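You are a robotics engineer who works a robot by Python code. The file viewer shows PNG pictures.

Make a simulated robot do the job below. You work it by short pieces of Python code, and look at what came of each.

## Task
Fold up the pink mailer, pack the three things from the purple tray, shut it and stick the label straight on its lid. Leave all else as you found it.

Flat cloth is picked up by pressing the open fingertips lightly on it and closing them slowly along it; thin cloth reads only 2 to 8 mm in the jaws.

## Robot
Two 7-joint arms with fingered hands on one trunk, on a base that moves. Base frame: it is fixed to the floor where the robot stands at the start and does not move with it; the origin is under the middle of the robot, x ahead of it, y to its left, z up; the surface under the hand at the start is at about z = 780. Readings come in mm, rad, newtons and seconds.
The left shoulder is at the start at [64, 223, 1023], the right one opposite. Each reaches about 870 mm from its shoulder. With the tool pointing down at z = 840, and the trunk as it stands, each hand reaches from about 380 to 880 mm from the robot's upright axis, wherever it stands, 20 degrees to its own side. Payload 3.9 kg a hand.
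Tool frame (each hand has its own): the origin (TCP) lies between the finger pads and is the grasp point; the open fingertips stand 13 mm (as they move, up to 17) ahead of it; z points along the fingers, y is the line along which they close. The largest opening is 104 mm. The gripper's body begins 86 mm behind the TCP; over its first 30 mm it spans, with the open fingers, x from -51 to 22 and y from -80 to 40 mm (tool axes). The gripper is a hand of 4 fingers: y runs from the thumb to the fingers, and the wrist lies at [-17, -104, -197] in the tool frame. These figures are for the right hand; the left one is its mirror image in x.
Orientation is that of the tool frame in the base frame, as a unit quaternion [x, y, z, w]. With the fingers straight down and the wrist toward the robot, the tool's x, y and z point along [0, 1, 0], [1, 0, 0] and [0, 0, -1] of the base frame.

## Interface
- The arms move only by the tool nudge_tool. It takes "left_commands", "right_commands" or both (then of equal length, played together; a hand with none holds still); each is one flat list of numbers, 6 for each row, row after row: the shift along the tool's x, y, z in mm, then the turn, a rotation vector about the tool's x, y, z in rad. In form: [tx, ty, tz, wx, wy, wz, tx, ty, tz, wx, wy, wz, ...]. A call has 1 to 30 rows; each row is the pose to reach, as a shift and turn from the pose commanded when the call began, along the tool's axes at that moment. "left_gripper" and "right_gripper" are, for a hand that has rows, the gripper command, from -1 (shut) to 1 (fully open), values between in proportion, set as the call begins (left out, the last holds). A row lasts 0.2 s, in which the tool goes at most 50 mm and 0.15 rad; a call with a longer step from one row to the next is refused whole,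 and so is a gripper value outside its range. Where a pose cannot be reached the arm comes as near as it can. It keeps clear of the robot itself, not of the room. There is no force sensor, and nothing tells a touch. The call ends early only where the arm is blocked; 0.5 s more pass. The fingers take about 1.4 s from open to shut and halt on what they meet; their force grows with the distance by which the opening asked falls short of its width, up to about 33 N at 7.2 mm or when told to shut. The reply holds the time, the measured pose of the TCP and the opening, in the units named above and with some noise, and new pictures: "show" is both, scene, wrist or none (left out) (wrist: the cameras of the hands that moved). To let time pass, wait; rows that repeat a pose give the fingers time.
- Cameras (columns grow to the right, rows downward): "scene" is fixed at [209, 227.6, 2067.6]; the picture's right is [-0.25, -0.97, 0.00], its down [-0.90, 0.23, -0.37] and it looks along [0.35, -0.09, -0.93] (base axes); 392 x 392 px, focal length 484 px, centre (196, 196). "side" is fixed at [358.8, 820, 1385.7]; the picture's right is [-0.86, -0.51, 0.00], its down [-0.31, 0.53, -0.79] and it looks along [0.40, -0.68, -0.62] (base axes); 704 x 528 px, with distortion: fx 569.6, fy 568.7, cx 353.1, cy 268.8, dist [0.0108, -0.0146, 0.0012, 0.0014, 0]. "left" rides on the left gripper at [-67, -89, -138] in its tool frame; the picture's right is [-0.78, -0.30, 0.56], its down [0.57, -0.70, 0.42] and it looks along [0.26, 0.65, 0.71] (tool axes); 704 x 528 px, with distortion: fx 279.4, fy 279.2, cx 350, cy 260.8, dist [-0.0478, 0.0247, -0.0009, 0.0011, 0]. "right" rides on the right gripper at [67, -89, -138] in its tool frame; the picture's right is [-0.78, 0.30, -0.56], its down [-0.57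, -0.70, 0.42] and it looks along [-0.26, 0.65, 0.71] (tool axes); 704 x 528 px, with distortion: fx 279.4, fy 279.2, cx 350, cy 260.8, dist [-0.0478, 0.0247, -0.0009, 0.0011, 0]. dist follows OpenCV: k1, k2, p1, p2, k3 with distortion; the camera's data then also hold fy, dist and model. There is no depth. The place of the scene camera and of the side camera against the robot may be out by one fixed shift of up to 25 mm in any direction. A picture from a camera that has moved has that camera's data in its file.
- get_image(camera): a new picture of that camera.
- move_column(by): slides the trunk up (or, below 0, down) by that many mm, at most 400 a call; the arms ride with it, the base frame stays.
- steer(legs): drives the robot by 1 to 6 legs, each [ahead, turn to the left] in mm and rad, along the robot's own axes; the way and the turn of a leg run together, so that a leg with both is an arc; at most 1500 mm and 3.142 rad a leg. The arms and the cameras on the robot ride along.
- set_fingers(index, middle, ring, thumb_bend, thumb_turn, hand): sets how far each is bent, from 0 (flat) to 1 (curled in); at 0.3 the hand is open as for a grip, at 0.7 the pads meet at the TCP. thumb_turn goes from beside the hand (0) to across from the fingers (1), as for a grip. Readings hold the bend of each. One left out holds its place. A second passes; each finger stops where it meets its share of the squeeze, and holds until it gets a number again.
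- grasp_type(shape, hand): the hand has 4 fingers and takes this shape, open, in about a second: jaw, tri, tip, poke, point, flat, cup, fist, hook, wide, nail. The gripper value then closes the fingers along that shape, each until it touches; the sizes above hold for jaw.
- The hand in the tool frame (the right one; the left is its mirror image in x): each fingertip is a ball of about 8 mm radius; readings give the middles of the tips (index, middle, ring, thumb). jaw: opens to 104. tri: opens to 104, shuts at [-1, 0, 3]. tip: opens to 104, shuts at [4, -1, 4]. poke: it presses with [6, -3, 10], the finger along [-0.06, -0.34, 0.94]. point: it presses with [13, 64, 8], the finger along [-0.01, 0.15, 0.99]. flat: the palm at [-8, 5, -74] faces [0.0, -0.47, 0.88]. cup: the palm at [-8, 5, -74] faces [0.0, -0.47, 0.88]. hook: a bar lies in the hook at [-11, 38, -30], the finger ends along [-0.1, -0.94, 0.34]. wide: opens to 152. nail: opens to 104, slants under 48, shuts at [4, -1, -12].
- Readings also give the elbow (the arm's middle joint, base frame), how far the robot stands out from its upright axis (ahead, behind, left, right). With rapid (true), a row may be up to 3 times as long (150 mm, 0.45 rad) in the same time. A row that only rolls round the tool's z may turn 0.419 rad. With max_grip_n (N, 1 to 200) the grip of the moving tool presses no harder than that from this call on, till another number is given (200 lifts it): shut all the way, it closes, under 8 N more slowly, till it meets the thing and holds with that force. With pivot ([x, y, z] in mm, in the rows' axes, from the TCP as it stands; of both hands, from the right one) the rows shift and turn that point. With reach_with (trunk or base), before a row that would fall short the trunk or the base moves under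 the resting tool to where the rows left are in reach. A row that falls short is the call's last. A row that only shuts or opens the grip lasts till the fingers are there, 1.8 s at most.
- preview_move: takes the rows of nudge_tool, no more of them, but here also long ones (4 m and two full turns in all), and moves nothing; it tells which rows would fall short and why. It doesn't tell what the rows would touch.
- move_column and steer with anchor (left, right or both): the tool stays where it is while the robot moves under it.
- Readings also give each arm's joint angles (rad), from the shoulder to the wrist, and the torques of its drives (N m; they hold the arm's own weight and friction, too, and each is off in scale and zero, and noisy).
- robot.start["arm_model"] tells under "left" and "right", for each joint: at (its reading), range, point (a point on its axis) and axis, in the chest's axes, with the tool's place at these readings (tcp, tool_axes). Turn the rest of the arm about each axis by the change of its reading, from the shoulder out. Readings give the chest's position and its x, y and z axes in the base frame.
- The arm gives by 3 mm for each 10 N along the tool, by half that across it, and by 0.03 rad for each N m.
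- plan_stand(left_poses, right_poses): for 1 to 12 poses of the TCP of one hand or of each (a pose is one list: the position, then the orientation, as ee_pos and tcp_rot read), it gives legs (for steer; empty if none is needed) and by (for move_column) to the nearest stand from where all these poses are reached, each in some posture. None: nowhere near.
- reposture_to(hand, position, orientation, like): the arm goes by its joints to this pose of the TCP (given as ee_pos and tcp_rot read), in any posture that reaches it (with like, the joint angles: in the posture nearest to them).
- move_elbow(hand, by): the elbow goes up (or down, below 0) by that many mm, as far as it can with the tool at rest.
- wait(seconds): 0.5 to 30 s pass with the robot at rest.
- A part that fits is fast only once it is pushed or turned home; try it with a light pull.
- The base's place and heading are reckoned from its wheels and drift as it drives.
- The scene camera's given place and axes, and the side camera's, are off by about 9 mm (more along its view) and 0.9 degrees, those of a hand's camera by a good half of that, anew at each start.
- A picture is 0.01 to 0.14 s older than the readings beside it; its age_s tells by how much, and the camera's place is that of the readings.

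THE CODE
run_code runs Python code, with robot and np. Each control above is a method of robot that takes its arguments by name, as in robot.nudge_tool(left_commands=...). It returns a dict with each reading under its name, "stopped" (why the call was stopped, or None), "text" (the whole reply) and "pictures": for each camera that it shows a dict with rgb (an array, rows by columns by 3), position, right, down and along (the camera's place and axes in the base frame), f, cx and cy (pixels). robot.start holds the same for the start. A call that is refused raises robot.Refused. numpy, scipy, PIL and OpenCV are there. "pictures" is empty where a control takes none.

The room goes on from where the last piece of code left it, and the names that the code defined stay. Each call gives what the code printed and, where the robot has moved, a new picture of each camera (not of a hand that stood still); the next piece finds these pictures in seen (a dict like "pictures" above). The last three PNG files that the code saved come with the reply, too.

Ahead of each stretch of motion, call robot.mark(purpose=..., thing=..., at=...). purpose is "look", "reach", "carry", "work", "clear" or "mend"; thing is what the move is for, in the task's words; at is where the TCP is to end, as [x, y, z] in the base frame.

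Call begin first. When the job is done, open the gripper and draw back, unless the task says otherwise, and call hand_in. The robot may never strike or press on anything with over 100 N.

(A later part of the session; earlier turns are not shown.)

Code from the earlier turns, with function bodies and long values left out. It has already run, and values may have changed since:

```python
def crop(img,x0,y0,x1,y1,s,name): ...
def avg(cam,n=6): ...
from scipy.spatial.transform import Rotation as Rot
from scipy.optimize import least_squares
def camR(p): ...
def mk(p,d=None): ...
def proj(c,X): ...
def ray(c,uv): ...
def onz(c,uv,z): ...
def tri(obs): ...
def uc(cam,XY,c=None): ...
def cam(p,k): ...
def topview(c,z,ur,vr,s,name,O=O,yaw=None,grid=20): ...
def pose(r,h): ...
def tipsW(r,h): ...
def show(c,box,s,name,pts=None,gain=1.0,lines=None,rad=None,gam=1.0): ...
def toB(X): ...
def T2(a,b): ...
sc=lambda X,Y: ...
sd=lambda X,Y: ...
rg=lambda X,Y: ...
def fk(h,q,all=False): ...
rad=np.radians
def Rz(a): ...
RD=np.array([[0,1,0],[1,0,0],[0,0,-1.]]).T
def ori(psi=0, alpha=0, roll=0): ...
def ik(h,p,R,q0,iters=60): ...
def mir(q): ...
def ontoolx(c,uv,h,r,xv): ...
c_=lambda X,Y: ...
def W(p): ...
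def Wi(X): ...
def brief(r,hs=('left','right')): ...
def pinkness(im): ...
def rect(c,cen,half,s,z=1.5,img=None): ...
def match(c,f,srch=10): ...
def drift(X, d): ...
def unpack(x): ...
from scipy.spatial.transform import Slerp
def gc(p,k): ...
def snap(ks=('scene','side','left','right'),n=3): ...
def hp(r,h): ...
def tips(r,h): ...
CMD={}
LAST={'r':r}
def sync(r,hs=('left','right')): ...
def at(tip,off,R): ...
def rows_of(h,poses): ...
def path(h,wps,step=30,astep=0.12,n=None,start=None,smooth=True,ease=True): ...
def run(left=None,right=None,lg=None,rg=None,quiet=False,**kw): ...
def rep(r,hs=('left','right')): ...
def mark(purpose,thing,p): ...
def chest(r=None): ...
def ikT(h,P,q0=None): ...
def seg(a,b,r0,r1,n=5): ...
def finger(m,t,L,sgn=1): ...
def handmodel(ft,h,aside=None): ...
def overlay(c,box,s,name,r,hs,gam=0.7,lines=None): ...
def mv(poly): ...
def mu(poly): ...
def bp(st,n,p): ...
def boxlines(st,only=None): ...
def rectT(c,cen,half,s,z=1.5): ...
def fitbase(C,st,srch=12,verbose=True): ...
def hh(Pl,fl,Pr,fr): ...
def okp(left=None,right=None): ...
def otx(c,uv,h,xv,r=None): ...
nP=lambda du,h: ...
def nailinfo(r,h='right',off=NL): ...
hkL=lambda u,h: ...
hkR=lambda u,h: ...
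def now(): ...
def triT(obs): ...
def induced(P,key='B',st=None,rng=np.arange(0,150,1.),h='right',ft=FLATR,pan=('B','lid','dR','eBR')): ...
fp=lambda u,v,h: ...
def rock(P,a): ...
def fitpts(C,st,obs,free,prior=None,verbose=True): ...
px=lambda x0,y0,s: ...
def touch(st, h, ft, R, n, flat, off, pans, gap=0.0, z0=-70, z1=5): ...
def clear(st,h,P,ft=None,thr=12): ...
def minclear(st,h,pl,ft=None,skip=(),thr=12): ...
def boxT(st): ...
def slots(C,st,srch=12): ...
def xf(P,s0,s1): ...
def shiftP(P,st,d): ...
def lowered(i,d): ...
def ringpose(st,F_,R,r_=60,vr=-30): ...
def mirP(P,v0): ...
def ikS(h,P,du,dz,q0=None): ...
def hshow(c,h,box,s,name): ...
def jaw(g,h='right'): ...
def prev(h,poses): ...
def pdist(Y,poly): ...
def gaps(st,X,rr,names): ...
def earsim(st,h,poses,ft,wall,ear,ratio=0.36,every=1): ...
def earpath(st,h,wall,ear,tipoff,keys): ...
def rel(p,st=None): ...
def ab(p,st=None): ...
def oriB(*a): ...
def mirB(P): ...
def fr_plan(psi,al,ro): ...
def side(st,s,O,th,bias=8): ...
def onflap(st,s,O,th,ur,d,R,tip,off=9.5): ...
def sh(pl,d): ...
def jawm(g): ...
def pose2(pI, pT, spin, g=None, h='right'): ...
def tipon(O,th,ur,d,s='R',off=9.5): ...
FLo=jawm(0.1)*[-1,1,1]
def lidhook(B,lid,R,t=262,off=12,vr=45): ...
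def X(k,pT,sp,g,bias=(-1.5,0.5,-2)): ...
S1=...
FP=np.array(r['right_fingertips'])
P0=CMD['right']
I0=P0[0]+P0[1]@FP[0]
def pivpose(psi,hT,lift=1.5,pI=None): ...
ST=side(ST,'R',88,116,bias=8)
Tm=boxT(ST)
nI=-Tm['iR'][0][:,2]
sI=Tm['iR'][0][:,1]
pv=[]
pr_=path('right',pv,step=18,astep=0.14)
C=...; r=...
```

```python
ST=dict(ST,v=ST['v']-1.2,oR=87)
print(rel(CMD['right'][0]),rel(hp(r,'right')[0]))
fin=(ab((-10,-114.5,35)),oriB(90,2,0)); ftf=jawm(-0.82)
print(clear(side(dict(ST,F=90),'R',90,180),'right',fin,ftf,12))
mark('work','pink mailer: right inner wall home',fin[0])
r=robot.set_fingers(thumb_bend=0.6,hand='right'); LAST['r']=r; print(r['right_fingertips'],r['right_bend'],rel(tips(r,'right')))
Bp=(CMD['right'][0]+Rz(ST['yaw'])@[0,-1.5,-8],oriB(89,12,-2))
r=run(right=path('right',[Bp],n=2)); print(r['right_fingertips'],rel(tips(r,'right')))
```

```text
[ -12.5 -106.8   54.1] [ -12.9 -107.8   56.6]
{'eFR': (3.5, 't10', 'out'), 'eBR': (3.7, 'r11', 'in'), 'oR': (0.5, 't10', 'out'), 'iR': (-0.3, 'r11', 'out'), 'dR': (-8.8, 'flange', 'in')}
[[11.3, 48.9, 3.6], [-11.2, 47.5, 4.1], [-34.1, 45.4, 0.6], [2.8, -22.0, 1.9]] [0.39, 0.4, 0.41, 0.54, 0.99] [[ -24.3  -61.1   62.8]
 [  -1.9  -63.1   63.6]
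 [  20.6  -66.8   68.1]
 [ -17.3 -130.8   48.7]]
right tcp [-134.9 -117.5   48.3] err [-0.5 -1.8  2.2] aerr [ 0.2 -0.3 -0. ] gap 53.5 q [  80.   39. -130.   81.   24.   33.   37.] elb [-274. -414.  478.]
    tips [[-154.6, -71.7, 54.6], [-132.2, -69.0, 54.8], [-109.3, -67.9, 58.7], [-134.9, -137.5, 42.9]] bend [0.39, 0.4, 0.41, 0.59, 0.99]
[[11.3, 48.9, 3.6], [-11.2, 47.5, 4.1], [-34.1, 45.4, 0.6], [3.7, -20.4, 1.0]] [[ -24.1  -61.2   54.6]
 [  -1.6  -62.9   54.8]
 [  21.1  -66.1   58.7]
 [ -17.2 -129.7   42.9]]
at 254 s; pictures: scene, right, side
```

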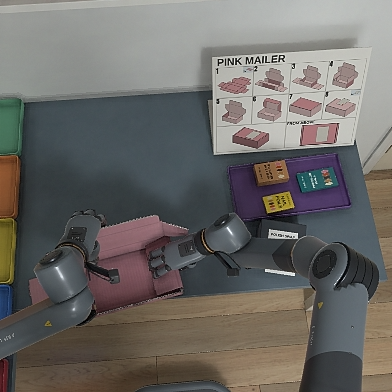

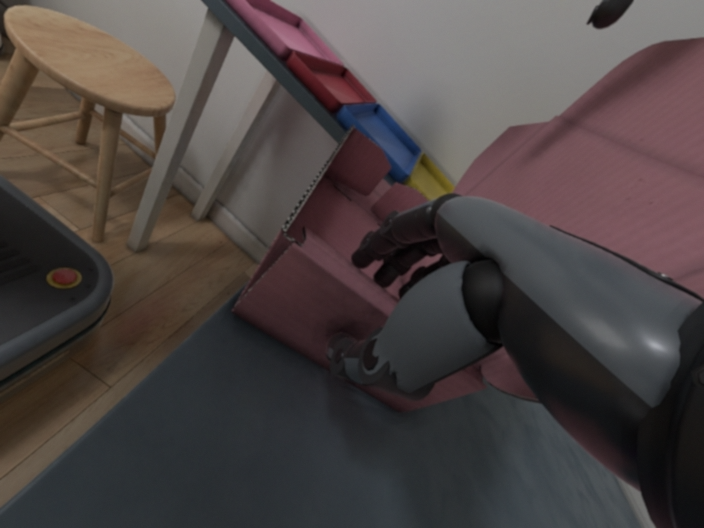

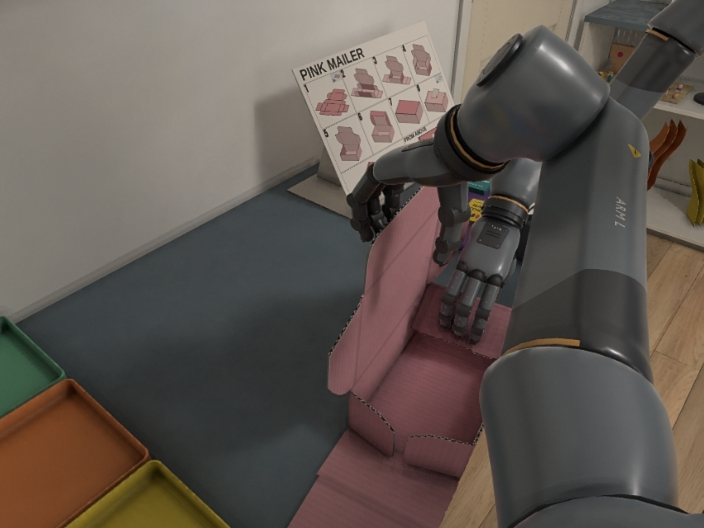

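```python
fin=(ab((-13,-113,33)),oriB(89,5,-4))
P0=CMD['right']; sl=Slerp([0,1],Rot.from_matrix([P0[1],fin[1]]))
pr_=[(P0[0]+(fin[0]-P0[0])*s,sl(s).as_matrix()) for s in (0.45,0.75,0.92,1,1,1)]
pl_=path('left',[(CMD['left'][0]+[14,2,0],CMD['left'][1])],n=4)
if okp(left=pl_,right=pr_):
    r=run(left=pl_,right=pr_,rg=-1,max_grip_n=20); print(r['right_fingertips'],rel(tips(r,'right')))
    C=snap(['scene','side','left','right'],2); S1=side(dict(ST,F=88,lid=0),'R',90,180)
    show(C['left'],(370,230,704,528),3,'l.png',gain=1.7); show(C['side'],(300,260,530,500),4,'s.png',gain=1.9); show(C['right'],(0,0,704,528),1.5,'r.png',gain=1.5,lines=boxlines(S1,['oR','tR','iR','F','base']))
```

```text
left tcp [-104.7   44.6  265.5] err [0.5 2.8 3. ] aerr [0.1 0.4 0.2] gap 56.8 q [ 35.  61. -47. 132.  32. -78.  64.] elb [-410.  356.  396.]
    tips [[-69.9, 30.9, 262.8], [-67.6, 52.0, 263.4], [-65.8, 73.1, 266.8], [-141.2, 47.3, 261.0]] bend [0.48, 0.48, 0.48, 0.48, 1.0]
right tcp [-132.1 -121.5   34.6] err [ 1.9 -1.1  1.6] aerr [0.4 0.  0.1] gap 49.9 q [  82.   38. -132.   83.   23.   26.   39.] elb [-265. -402.  488.]
    tips [[-148.4, -83.2, 33.6], [-128.3, -79.5, 35.3], [-105.5, -78.4, 39.8], [-130.1, -139.4, 30.3]] bend [0.45, 0.44, 0.47, 0.6, 1.0]
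[[9.5, 40.3, 4.1], [-11.0, 40.5, 3.9], [-33.9, 38.0, 0.7], [1.5, -18.3, 2.5]] [[ -20.1  -73.8   33.6]
 [   0.3  -74.    35.3]
 [  22.9  -77.1   39.8]
 [ -12.8 -132.4   30.3]]
at 256 s; pictures: scene, right, left, side, l.png, s.png, r.png
```

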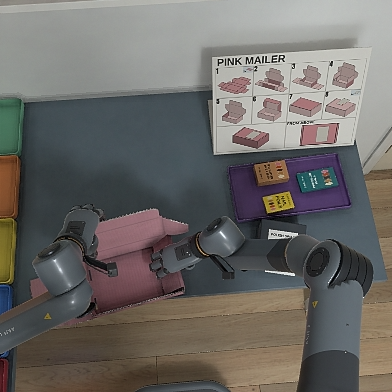

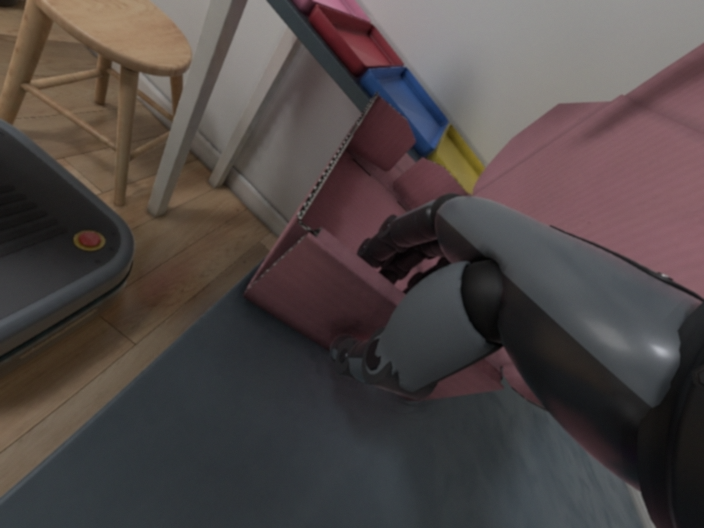

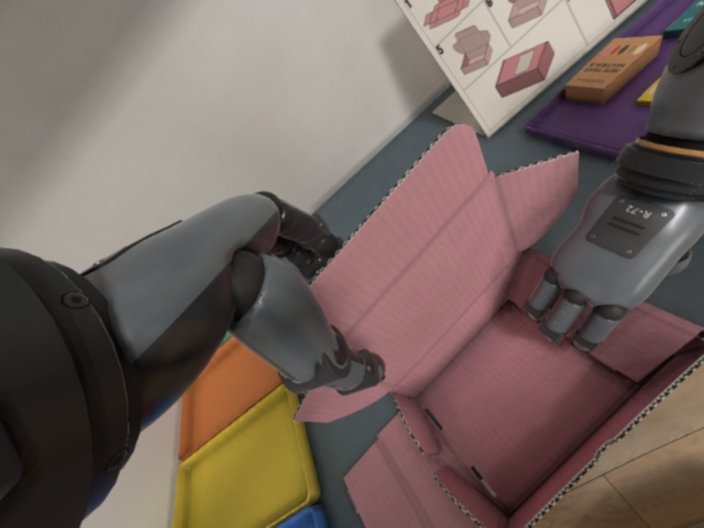

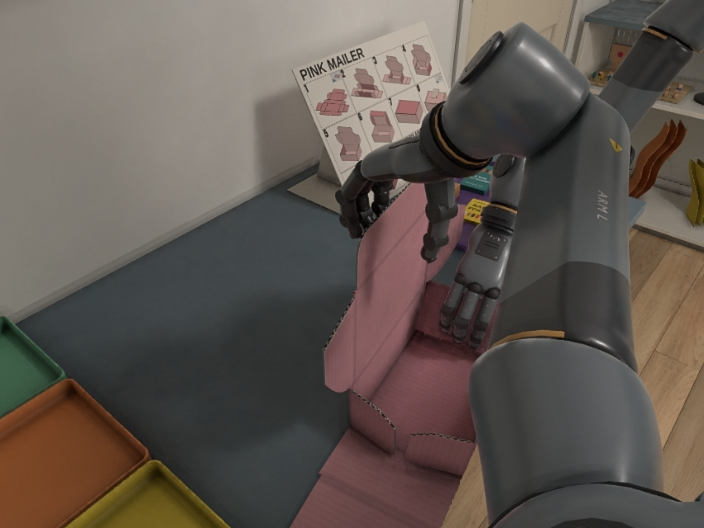

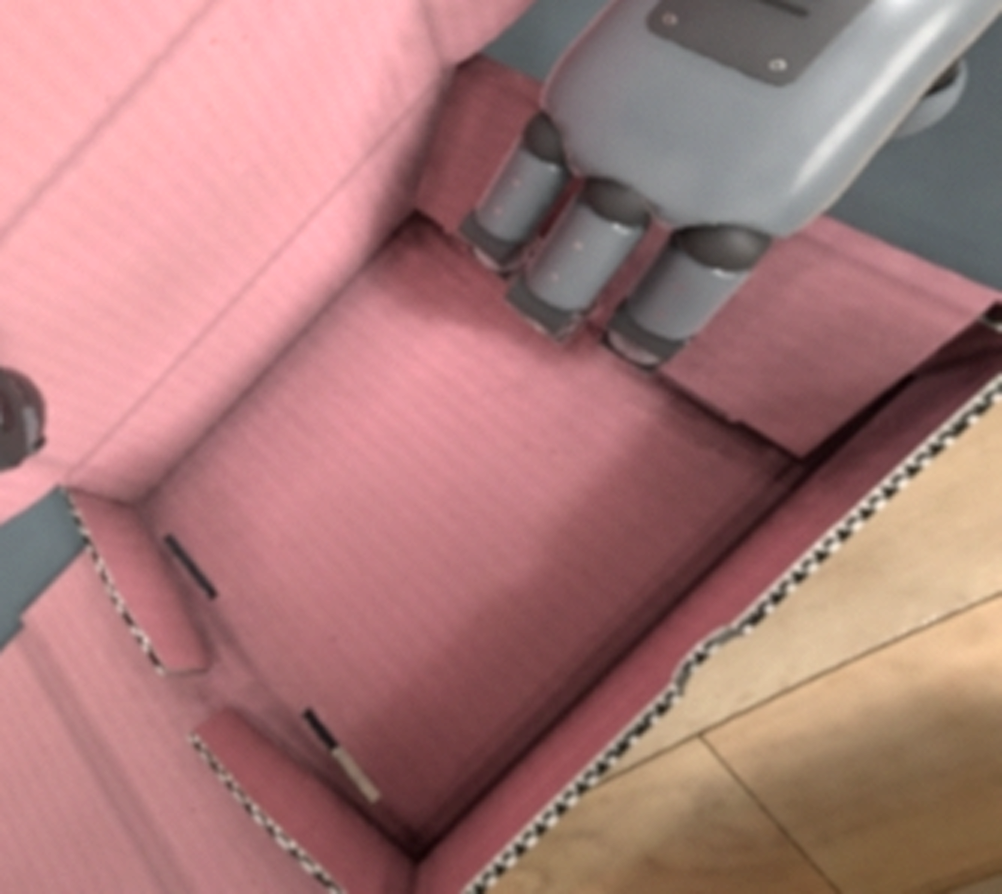

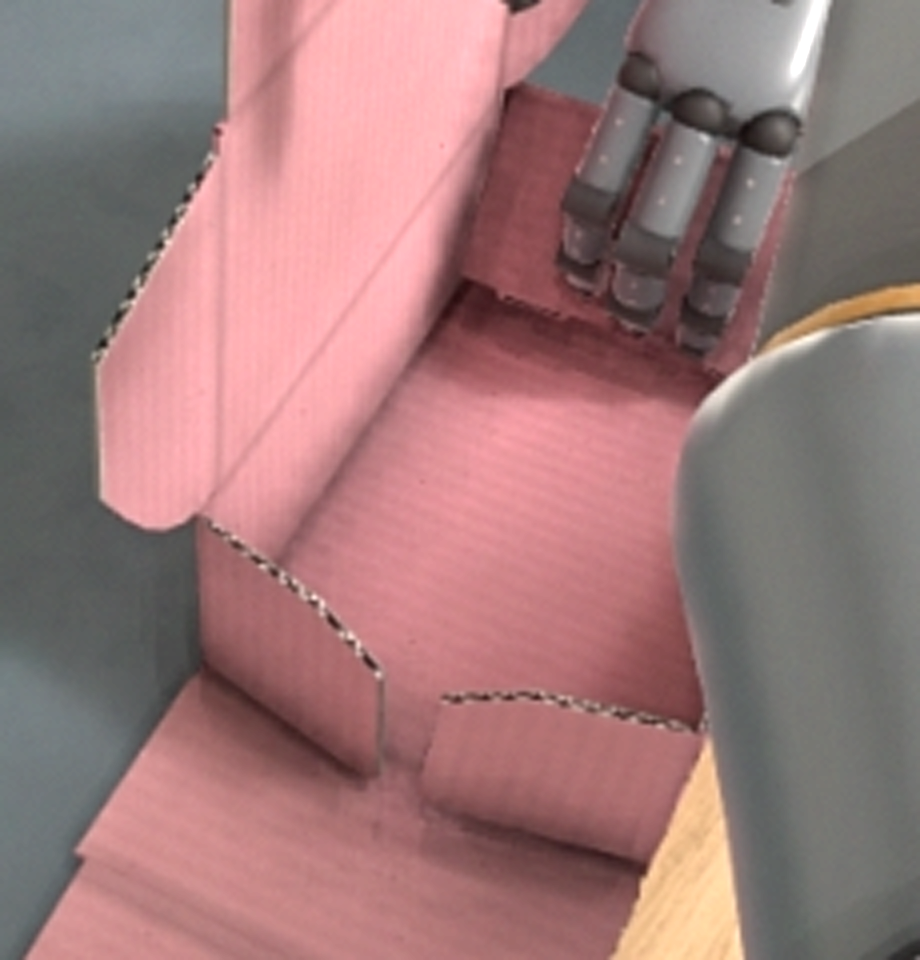

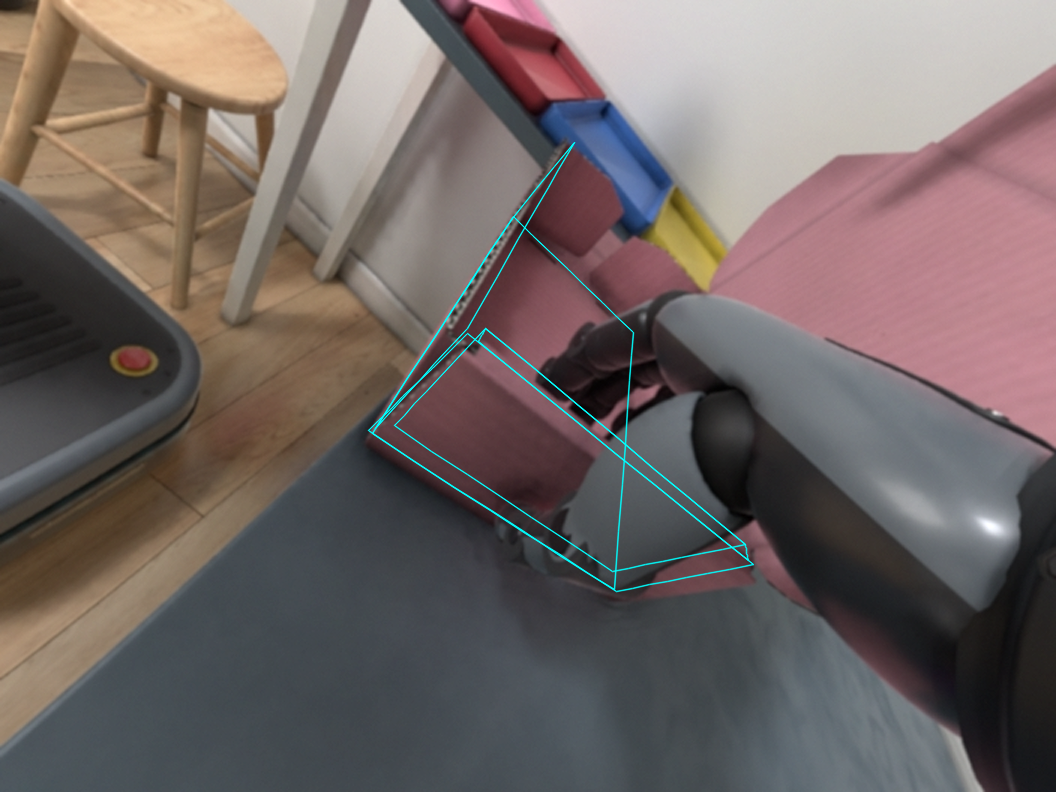

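```python
r=robot.set_fingers(index=0.72,middle=0.72,ring=0.72,hand='right'); LAST['r']=r; rep(r,('right',)); print(r['right_fingertips'],rel(tips(r,'right')))
C=snap(['scene','side','left','right'],2)
show(C['left'],(370,230,704,528),3,'l.png',gain=1.7); show(C['side'],(300,260,530,500),4,'s.png',gain=1.9); show(C['right'],(150,100,550,450),2.5,'r.png',gain=1.7)
```

```text
right tcp [-132.2 -121.5   34.4] err [ 1.8 -1.1  1.4] aerr [0.2 0.1 0.1] gap 33.4 q [  82.   37. -132.   83.   23.   26.   39.] elb [-267. -403.  486.]
    tips [[-145.3, -95.2, 33.3], [-125.3, -95.8, 32.2], [-104.8, -95.7, 38.6], [-129.0, -141.0, 31.0]] bend [0.54, 0.57, 0.6, 0.6, 1.0]
[[8.4, 28.0, 3.1], [-11.0, 23.8, 5.2], [-31.6, 20.8, -0.1], [0.5, -20.0, 1.5]] [[ -19.3  -86.2   33.3]
 [   0.1  -90.5   32.2]
 [  20.3  -94.3   38.6]
 [ -12.  -134.2   31. ]]
at 258 s; pictures: scene, right, side, l.png, s.png, r.png
```

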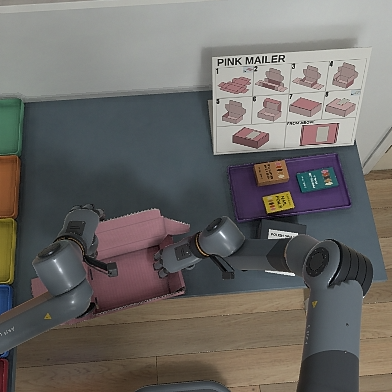

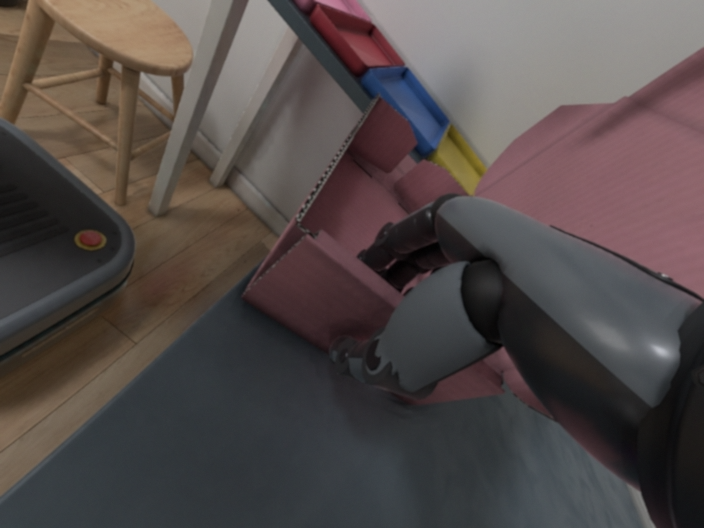

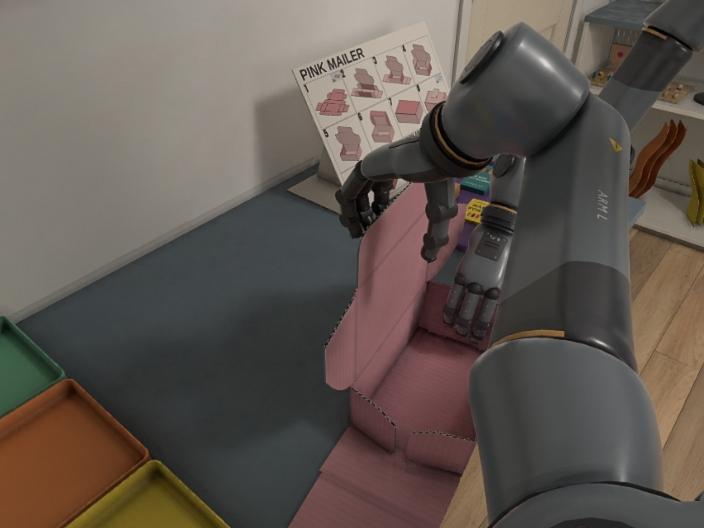

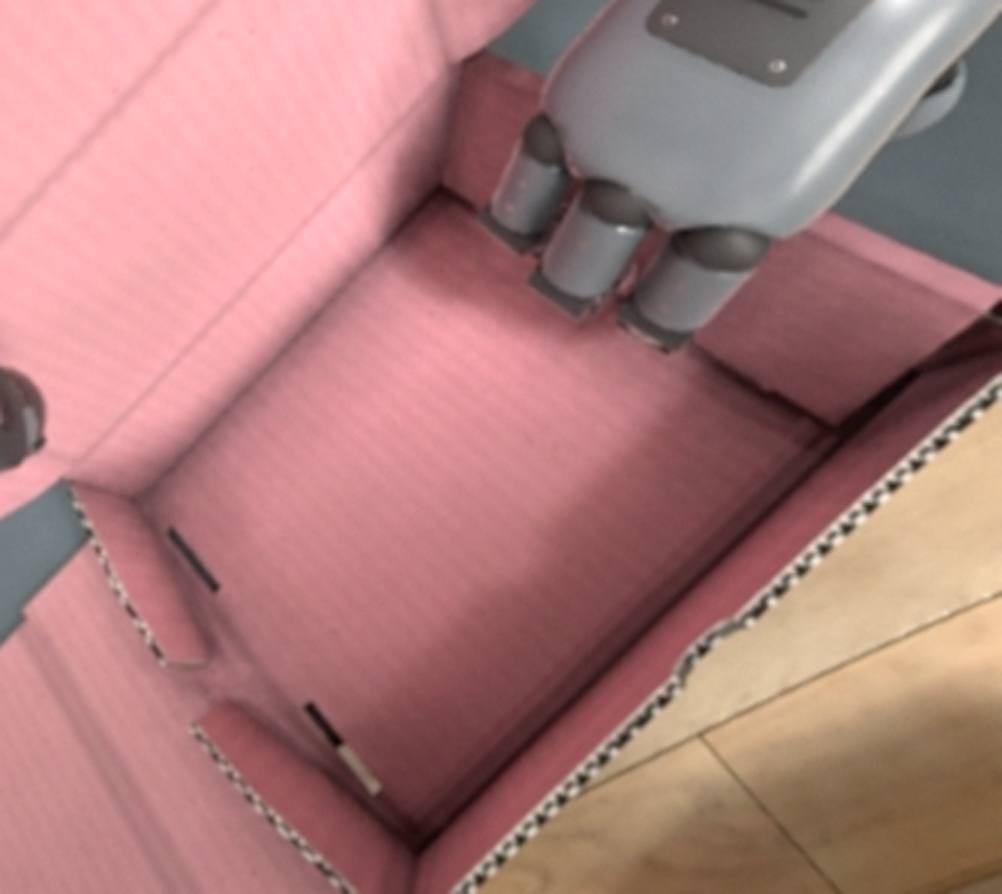

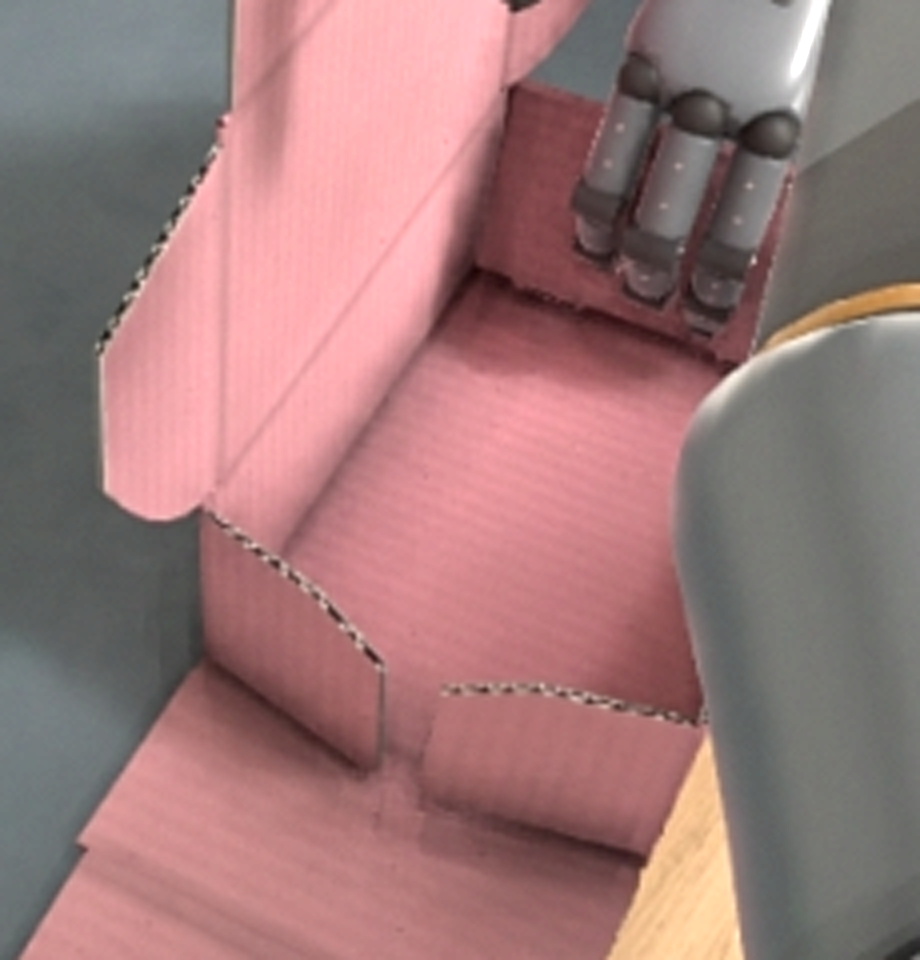

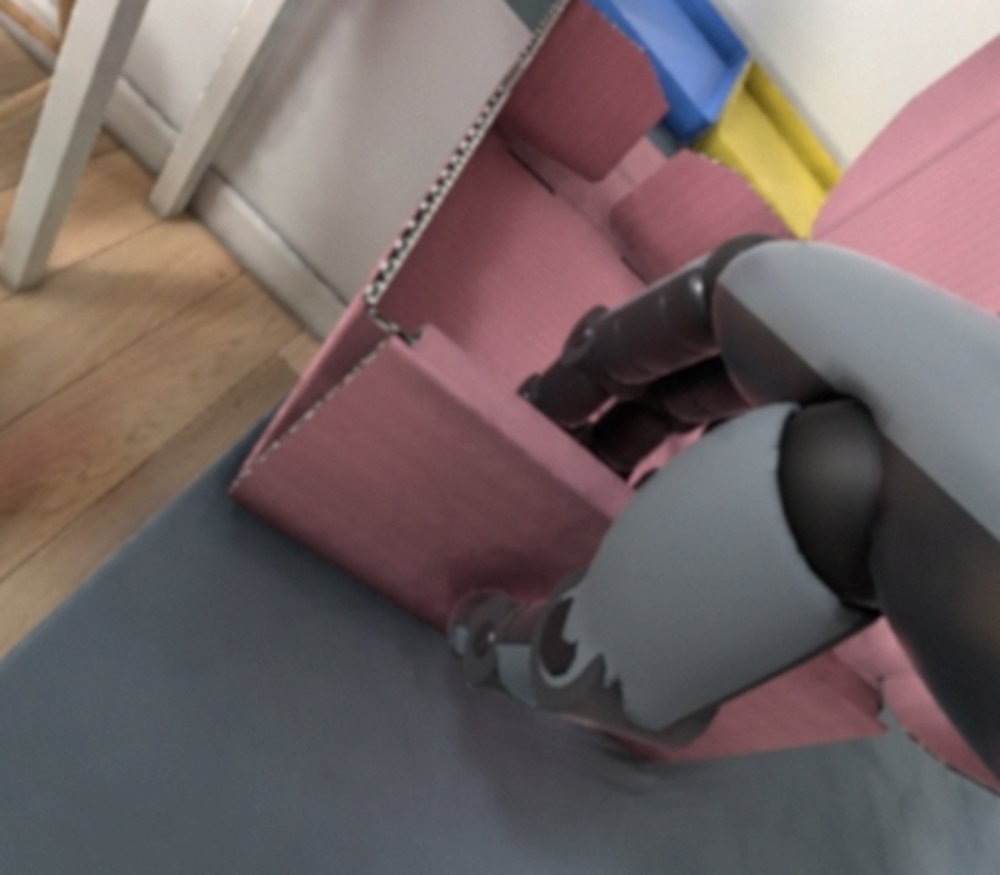

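```python
r=run(right=[CMD['right']],rg=-1,max_grip_n=200); print(r['right_fingertips'],rel(tips(r,'right')))
C=snap(['scene','side','left','right'],2)
show(C['left'],(370,230,704,528),3,'l.png',gain=1.7); show(C['side'],(300,260,530,500),4,'s.png',gain=1.9); show(C['right'],(150,100,550,450),2.5,'r.png',gain=1.7)
```

```text
right tcp [-131.9 -121.4   34.6] err [ 2.1 -1.   1.6] aerr [0.4 0.1 0.1] gap 26.1 q [  82.   37. -132.   83.   23.   26.   39.] elb [-267. -403.  486.]
    tips [[-144.3, -101.1, 32.8], [-124.7, -97.7, 33.5], [-105.3, -96.6, 38.4], [-127.7, -143.8, 29.9]] bend [0.59, 0.59, 0.6, 0.6, 1.0]
[[8.8, 21.9, 3.3], [-11.1, 21.8, 3.9], [-30.7, 19.9, 0.2], [0.1, -23.2, 2.5]] [[ -19.5  -92.1   32.8]
 [   0.4  -92.5   33.5]
 [  19.7  -95.    38.4]
 [ -11.3 -137.2   29.9]]
at 259 s; pictures: scene, right, side, l.png, s.png, r.png
```

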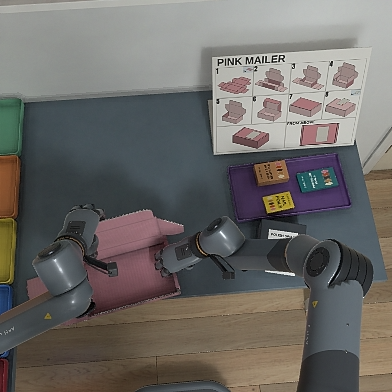

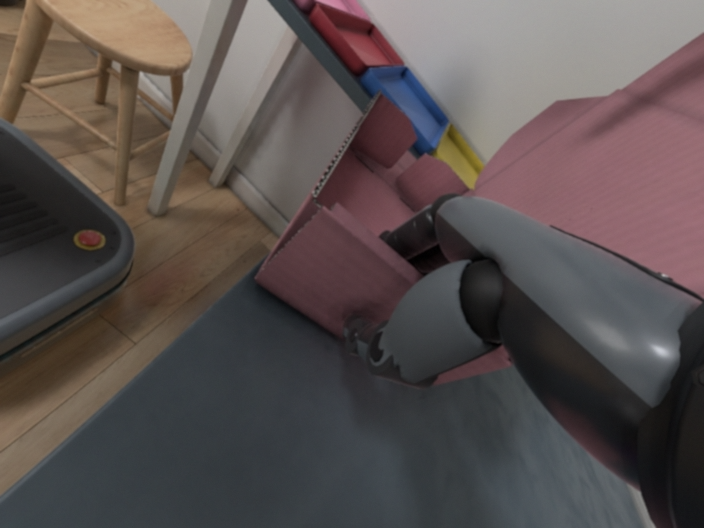

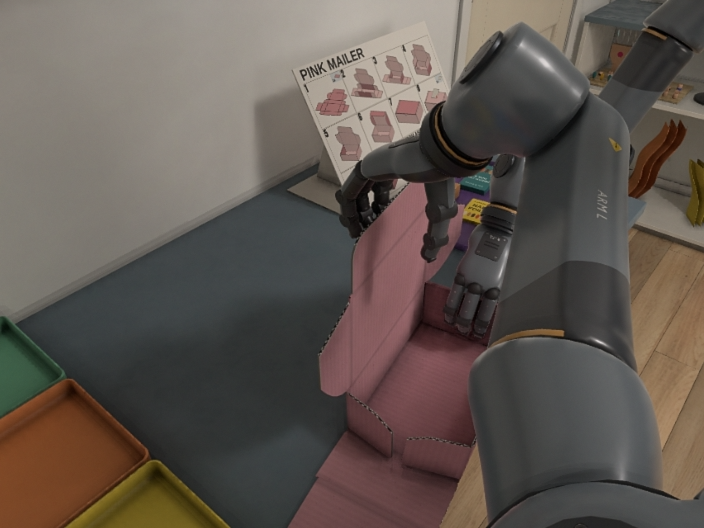

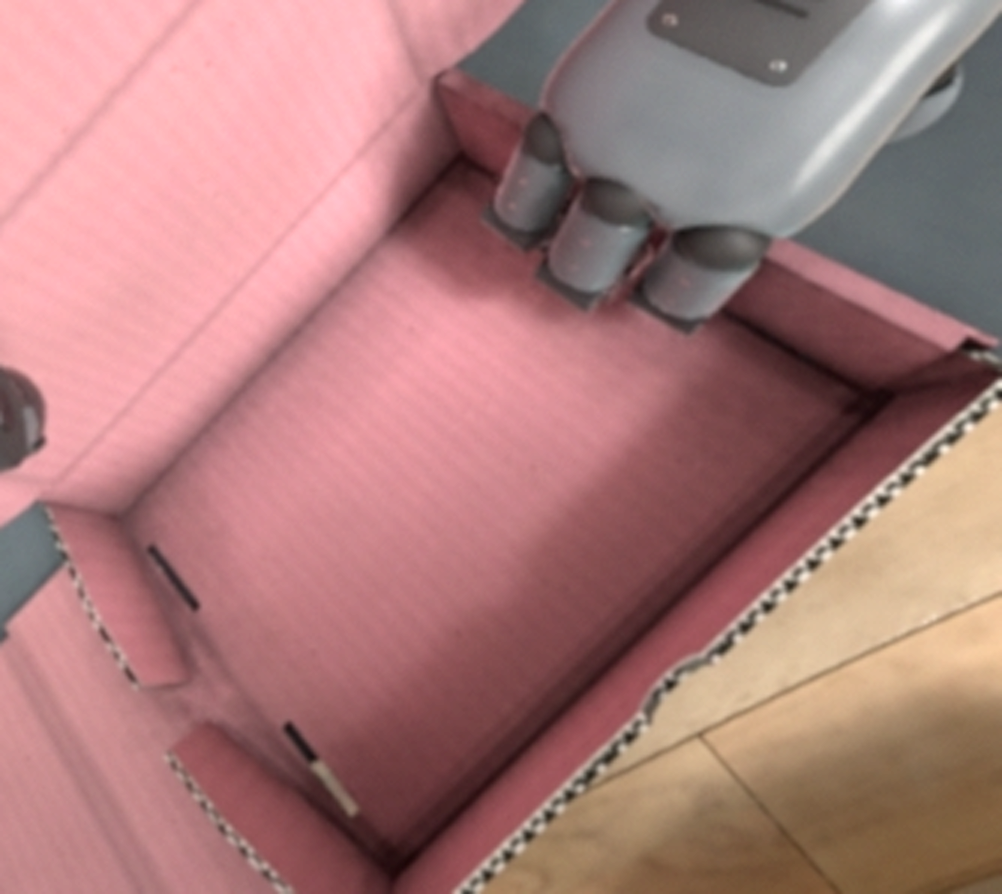

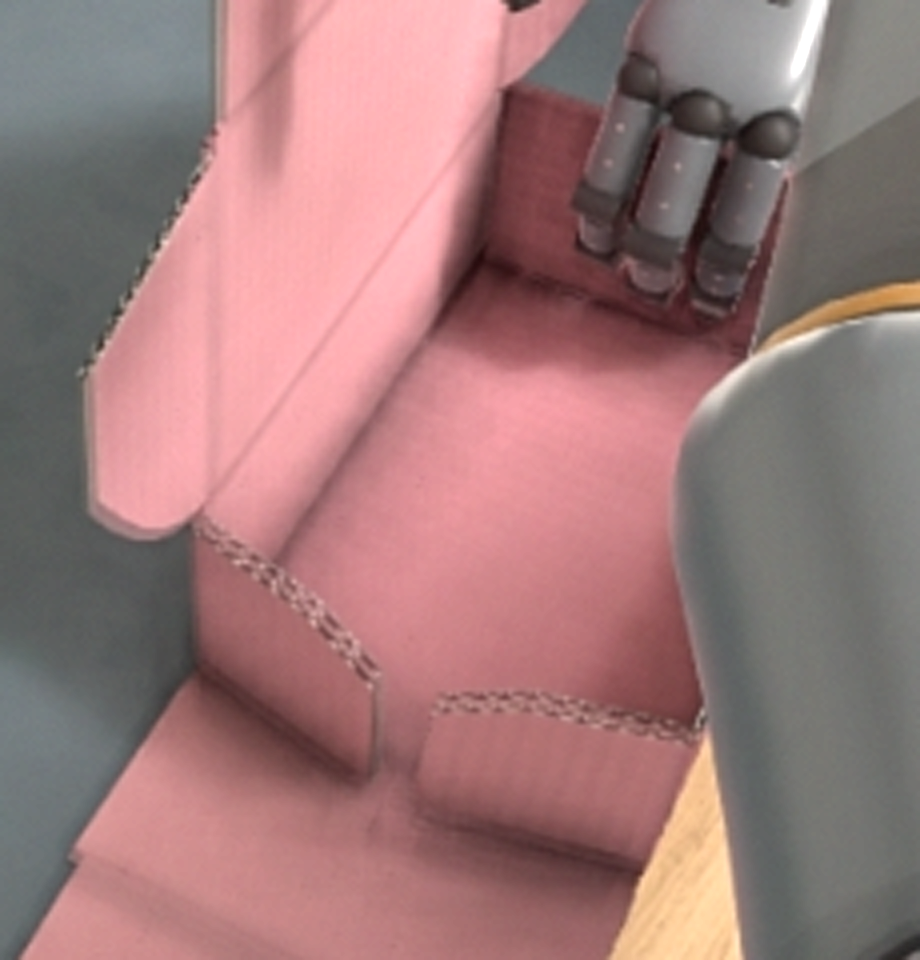

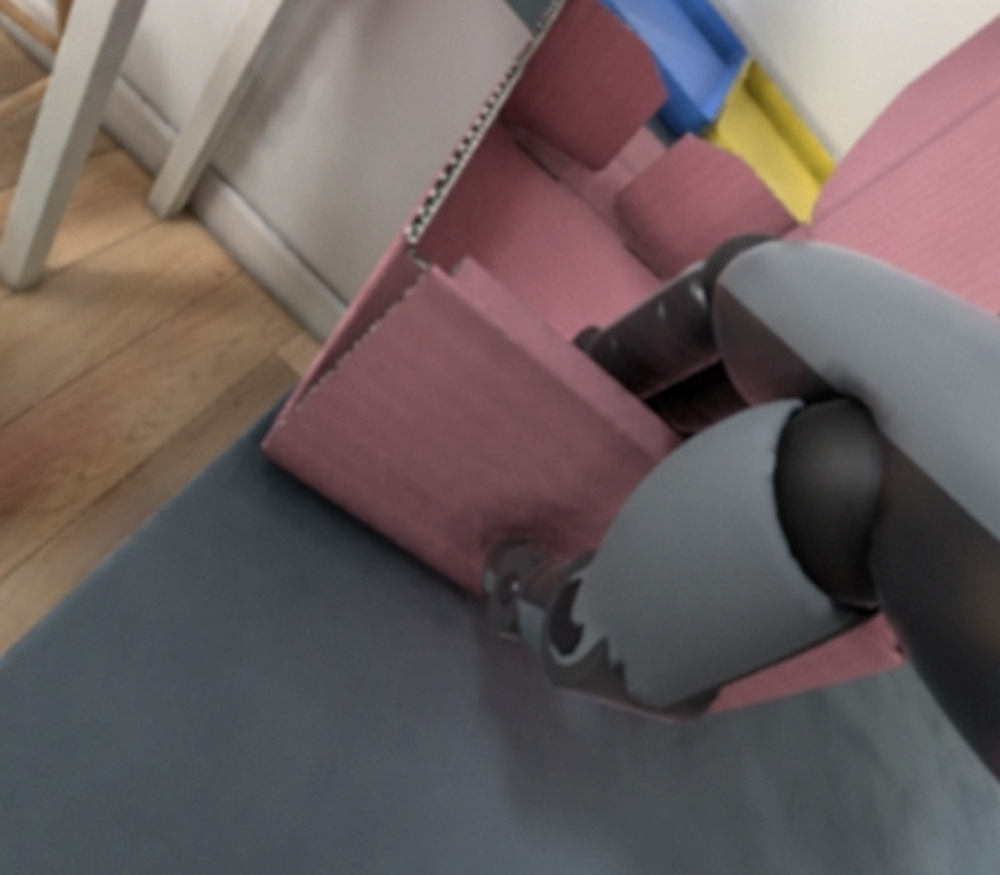

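```python
r=robot.wait(seconds=0.5); LAST['r']=r; rep(r,('right',)); print(r['right_fingertips'])
C=snap(['scene','side','left','right'],3)
pl=px(370,230,3)
show(C['left'],(370,230,704,528),3,'l.png',gain=1.7); show(C['side'],(400,270,510,370),8,'s.png',gain=2.4); show(C['right'],(220,160,420,340),5,'r.png',gain=1.9)
```

```text
right tcp [-133.4 -121.9   33.8] err [ 0.5 -1.5  0.8] aerr [0.4 0.1 0.2] gap 12.7 q [  82.   37. -132.   83.   23.   26.   39.] elb [-266. -404.  485.]
    tips [[-143.3, -110.3, 31.2], [-125.1, -106.1, 32.7], [-105.7, -101.8, 38.4], [-131.8, -126.9, 33.6]] bend [0.67, 0.66, 0.65, 0.67, 1.0]
[[7.9, 12.9, 3.3], [-10.9, 13.9, 3.2], [-31.0, 15.1, -1.1], [-0.7, -5.2, -0.2]]
at 259 s; pictures: scene, right, side, l.png, s.png, r.png
```

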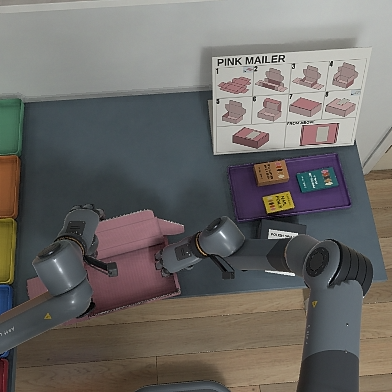

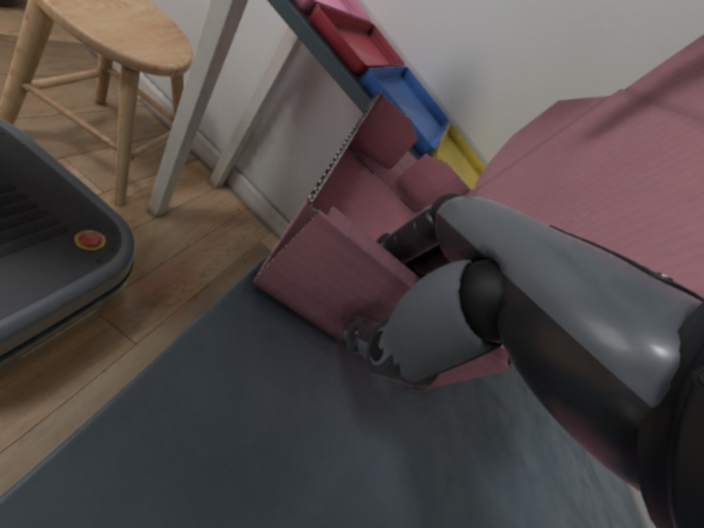

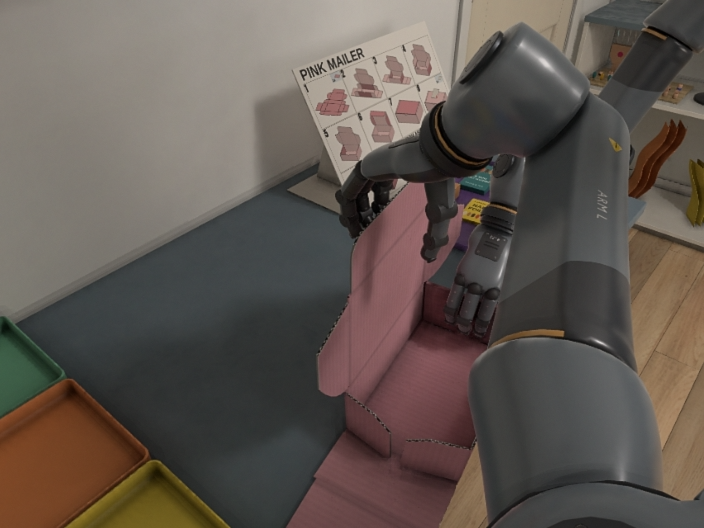

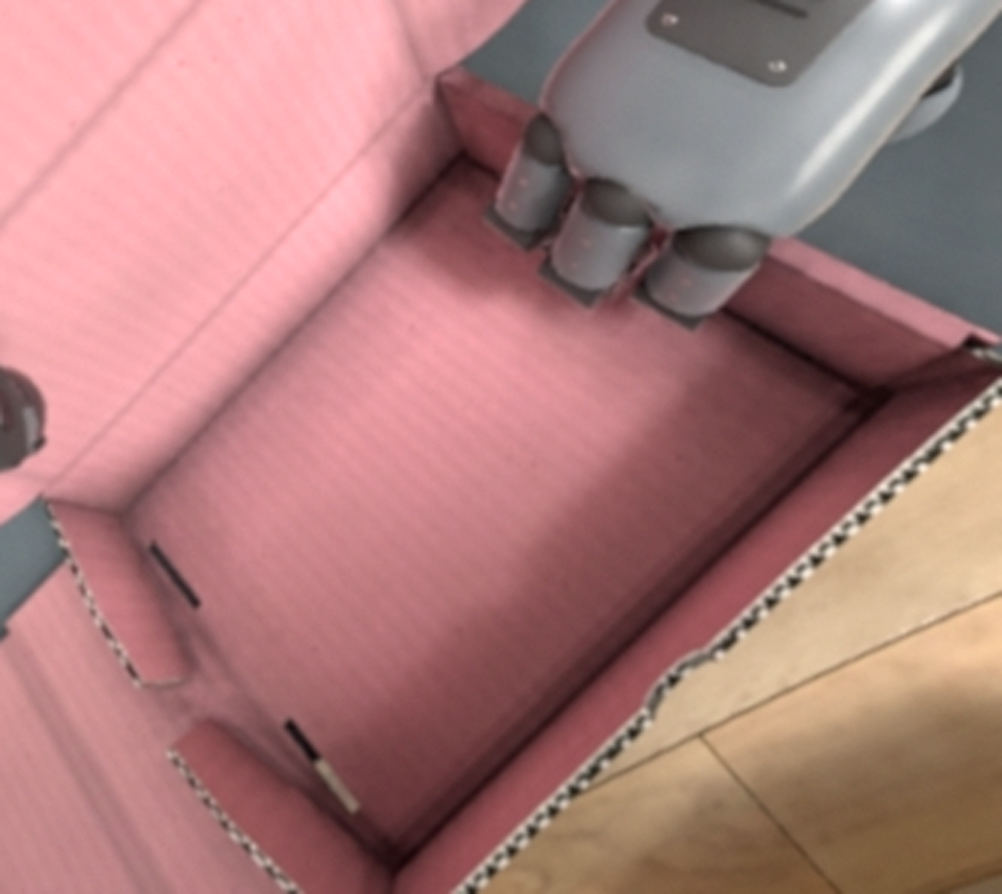

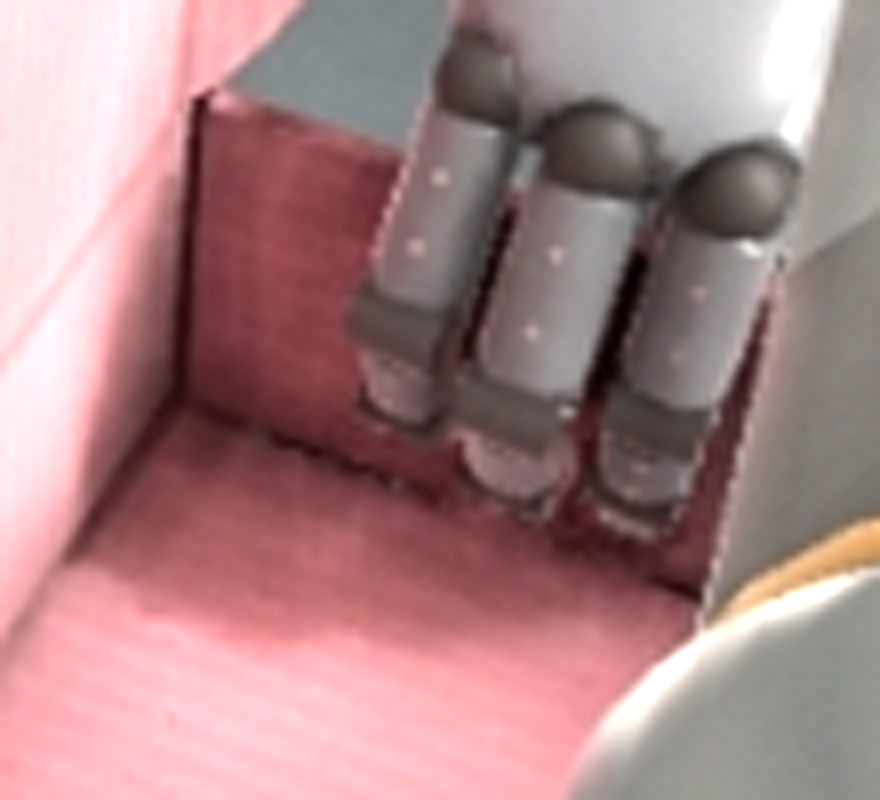

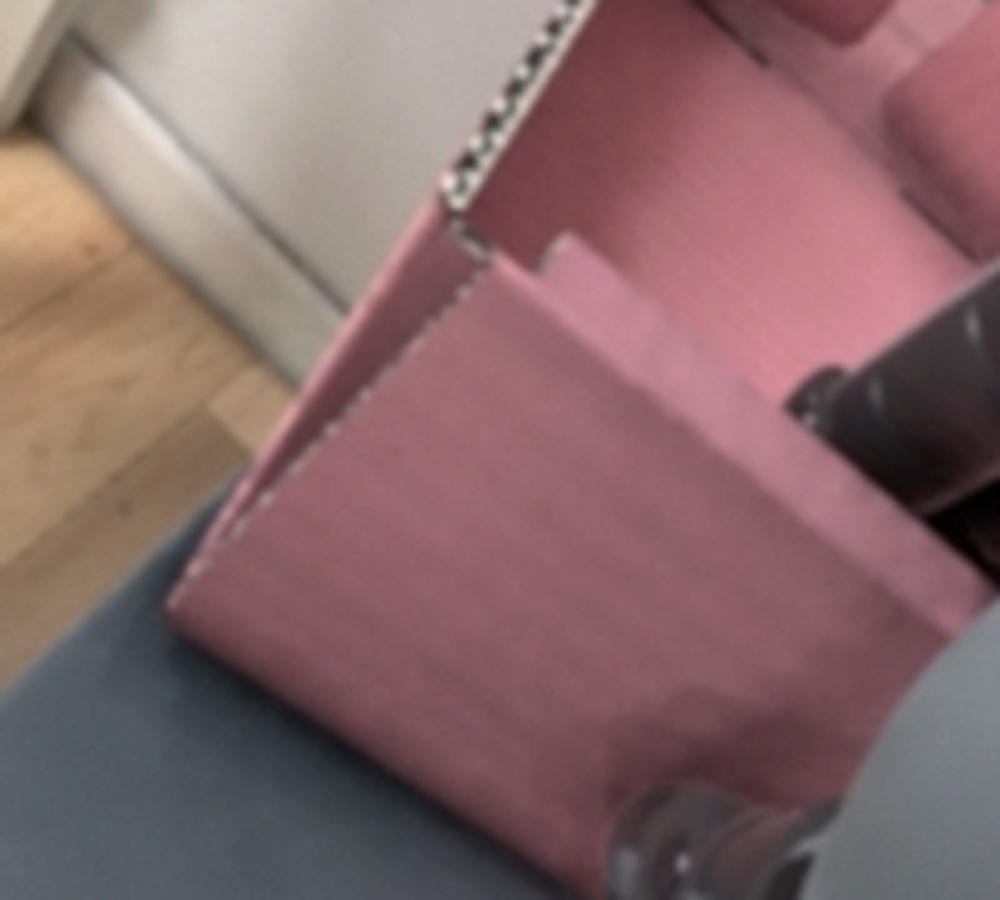

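```python
pl=px(370,230,3); ps=px(400,270,8); pr=px(220,160,5)
obs=[('left','base',(39.3,112.1),pl(175,575)),('left','base',(-39.3,112.1),pl(322,766)),('left','B',(147,115),pl(48,503)),('left','eBL',(130,185.5),pl(137,684)),('left','eFL',(-130,185.5),pl(170,753)),
('right','oR',(-76,-118),pr(172,603)),('right','oR',(-76,-192),pr(492,257)),('right','F',(-147,-115),pr(455,195)),('left','oR',(-76,-192),pl(997,340)),('left','iR',(-68.5,-270),pl(880,396)),('left','iR',(68.5,-270),pl(463,155)),('side','iR',(68.5,-270),ps(190,397)),('side','iR',(72,-199),ps(205,100))]
S1=fitpts(C,dict(ST,oR=90,tR=80,iR=100,F=84,yaw=13),obs,['u','v','yaw','oR','tR','iR','F','B','eFL','eBL'],prior={'tR':15,'iR':15})
show(C['right'],(220,160,420,340),5,'r.png',gain=1.9,lines=boxlines(S1,['oR','tR','F'])); show(C['left'],(490,230,704,400),5,'l.png',gain=1.9)
print(rel(tips(r,'right'),S1)); print([l for l in r['text'].split('\n') if not l.startswith(('left','right'))])
```

```text
{'u': -142.2, 'v': 0.2, 'yaw': 10.4, 'oR': 88.9, 'tR': 51.3, 'iR': 129.3, 'F': 82.9, 'B': 89.4, 'eFL': 74.2, 'eBL': 75.0} res [0.8 1.4 2.4 2.3 1.4 4.1 4.7 6.6 2.  2.2 3.5 1.3 2.2]
[[ -21.1 -108.5   31.2]
 [  -2.4 -107.7   32.7]
 [  17.4 -107.    38.4]
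 [ -12.8 -126.9   33.6]]
['time_s: 259.1', 'trunk travel left (down, up): [-734.0, 206.0]', 'robot x, y, heading: [24.4, 298.5, -0.156]', 'stands out: [601.0, 236.0, 520.0, 387.0]', 'chest position: [23.4, 297.2, 1281.2]', 'chest axes: [[0.9876, -0.1568, -0.0003], [0.1568, 0.9876, 0.0], [0.0003, 0.0, 1.0]]']
at 259 s; pictures: r.png, l.png
```

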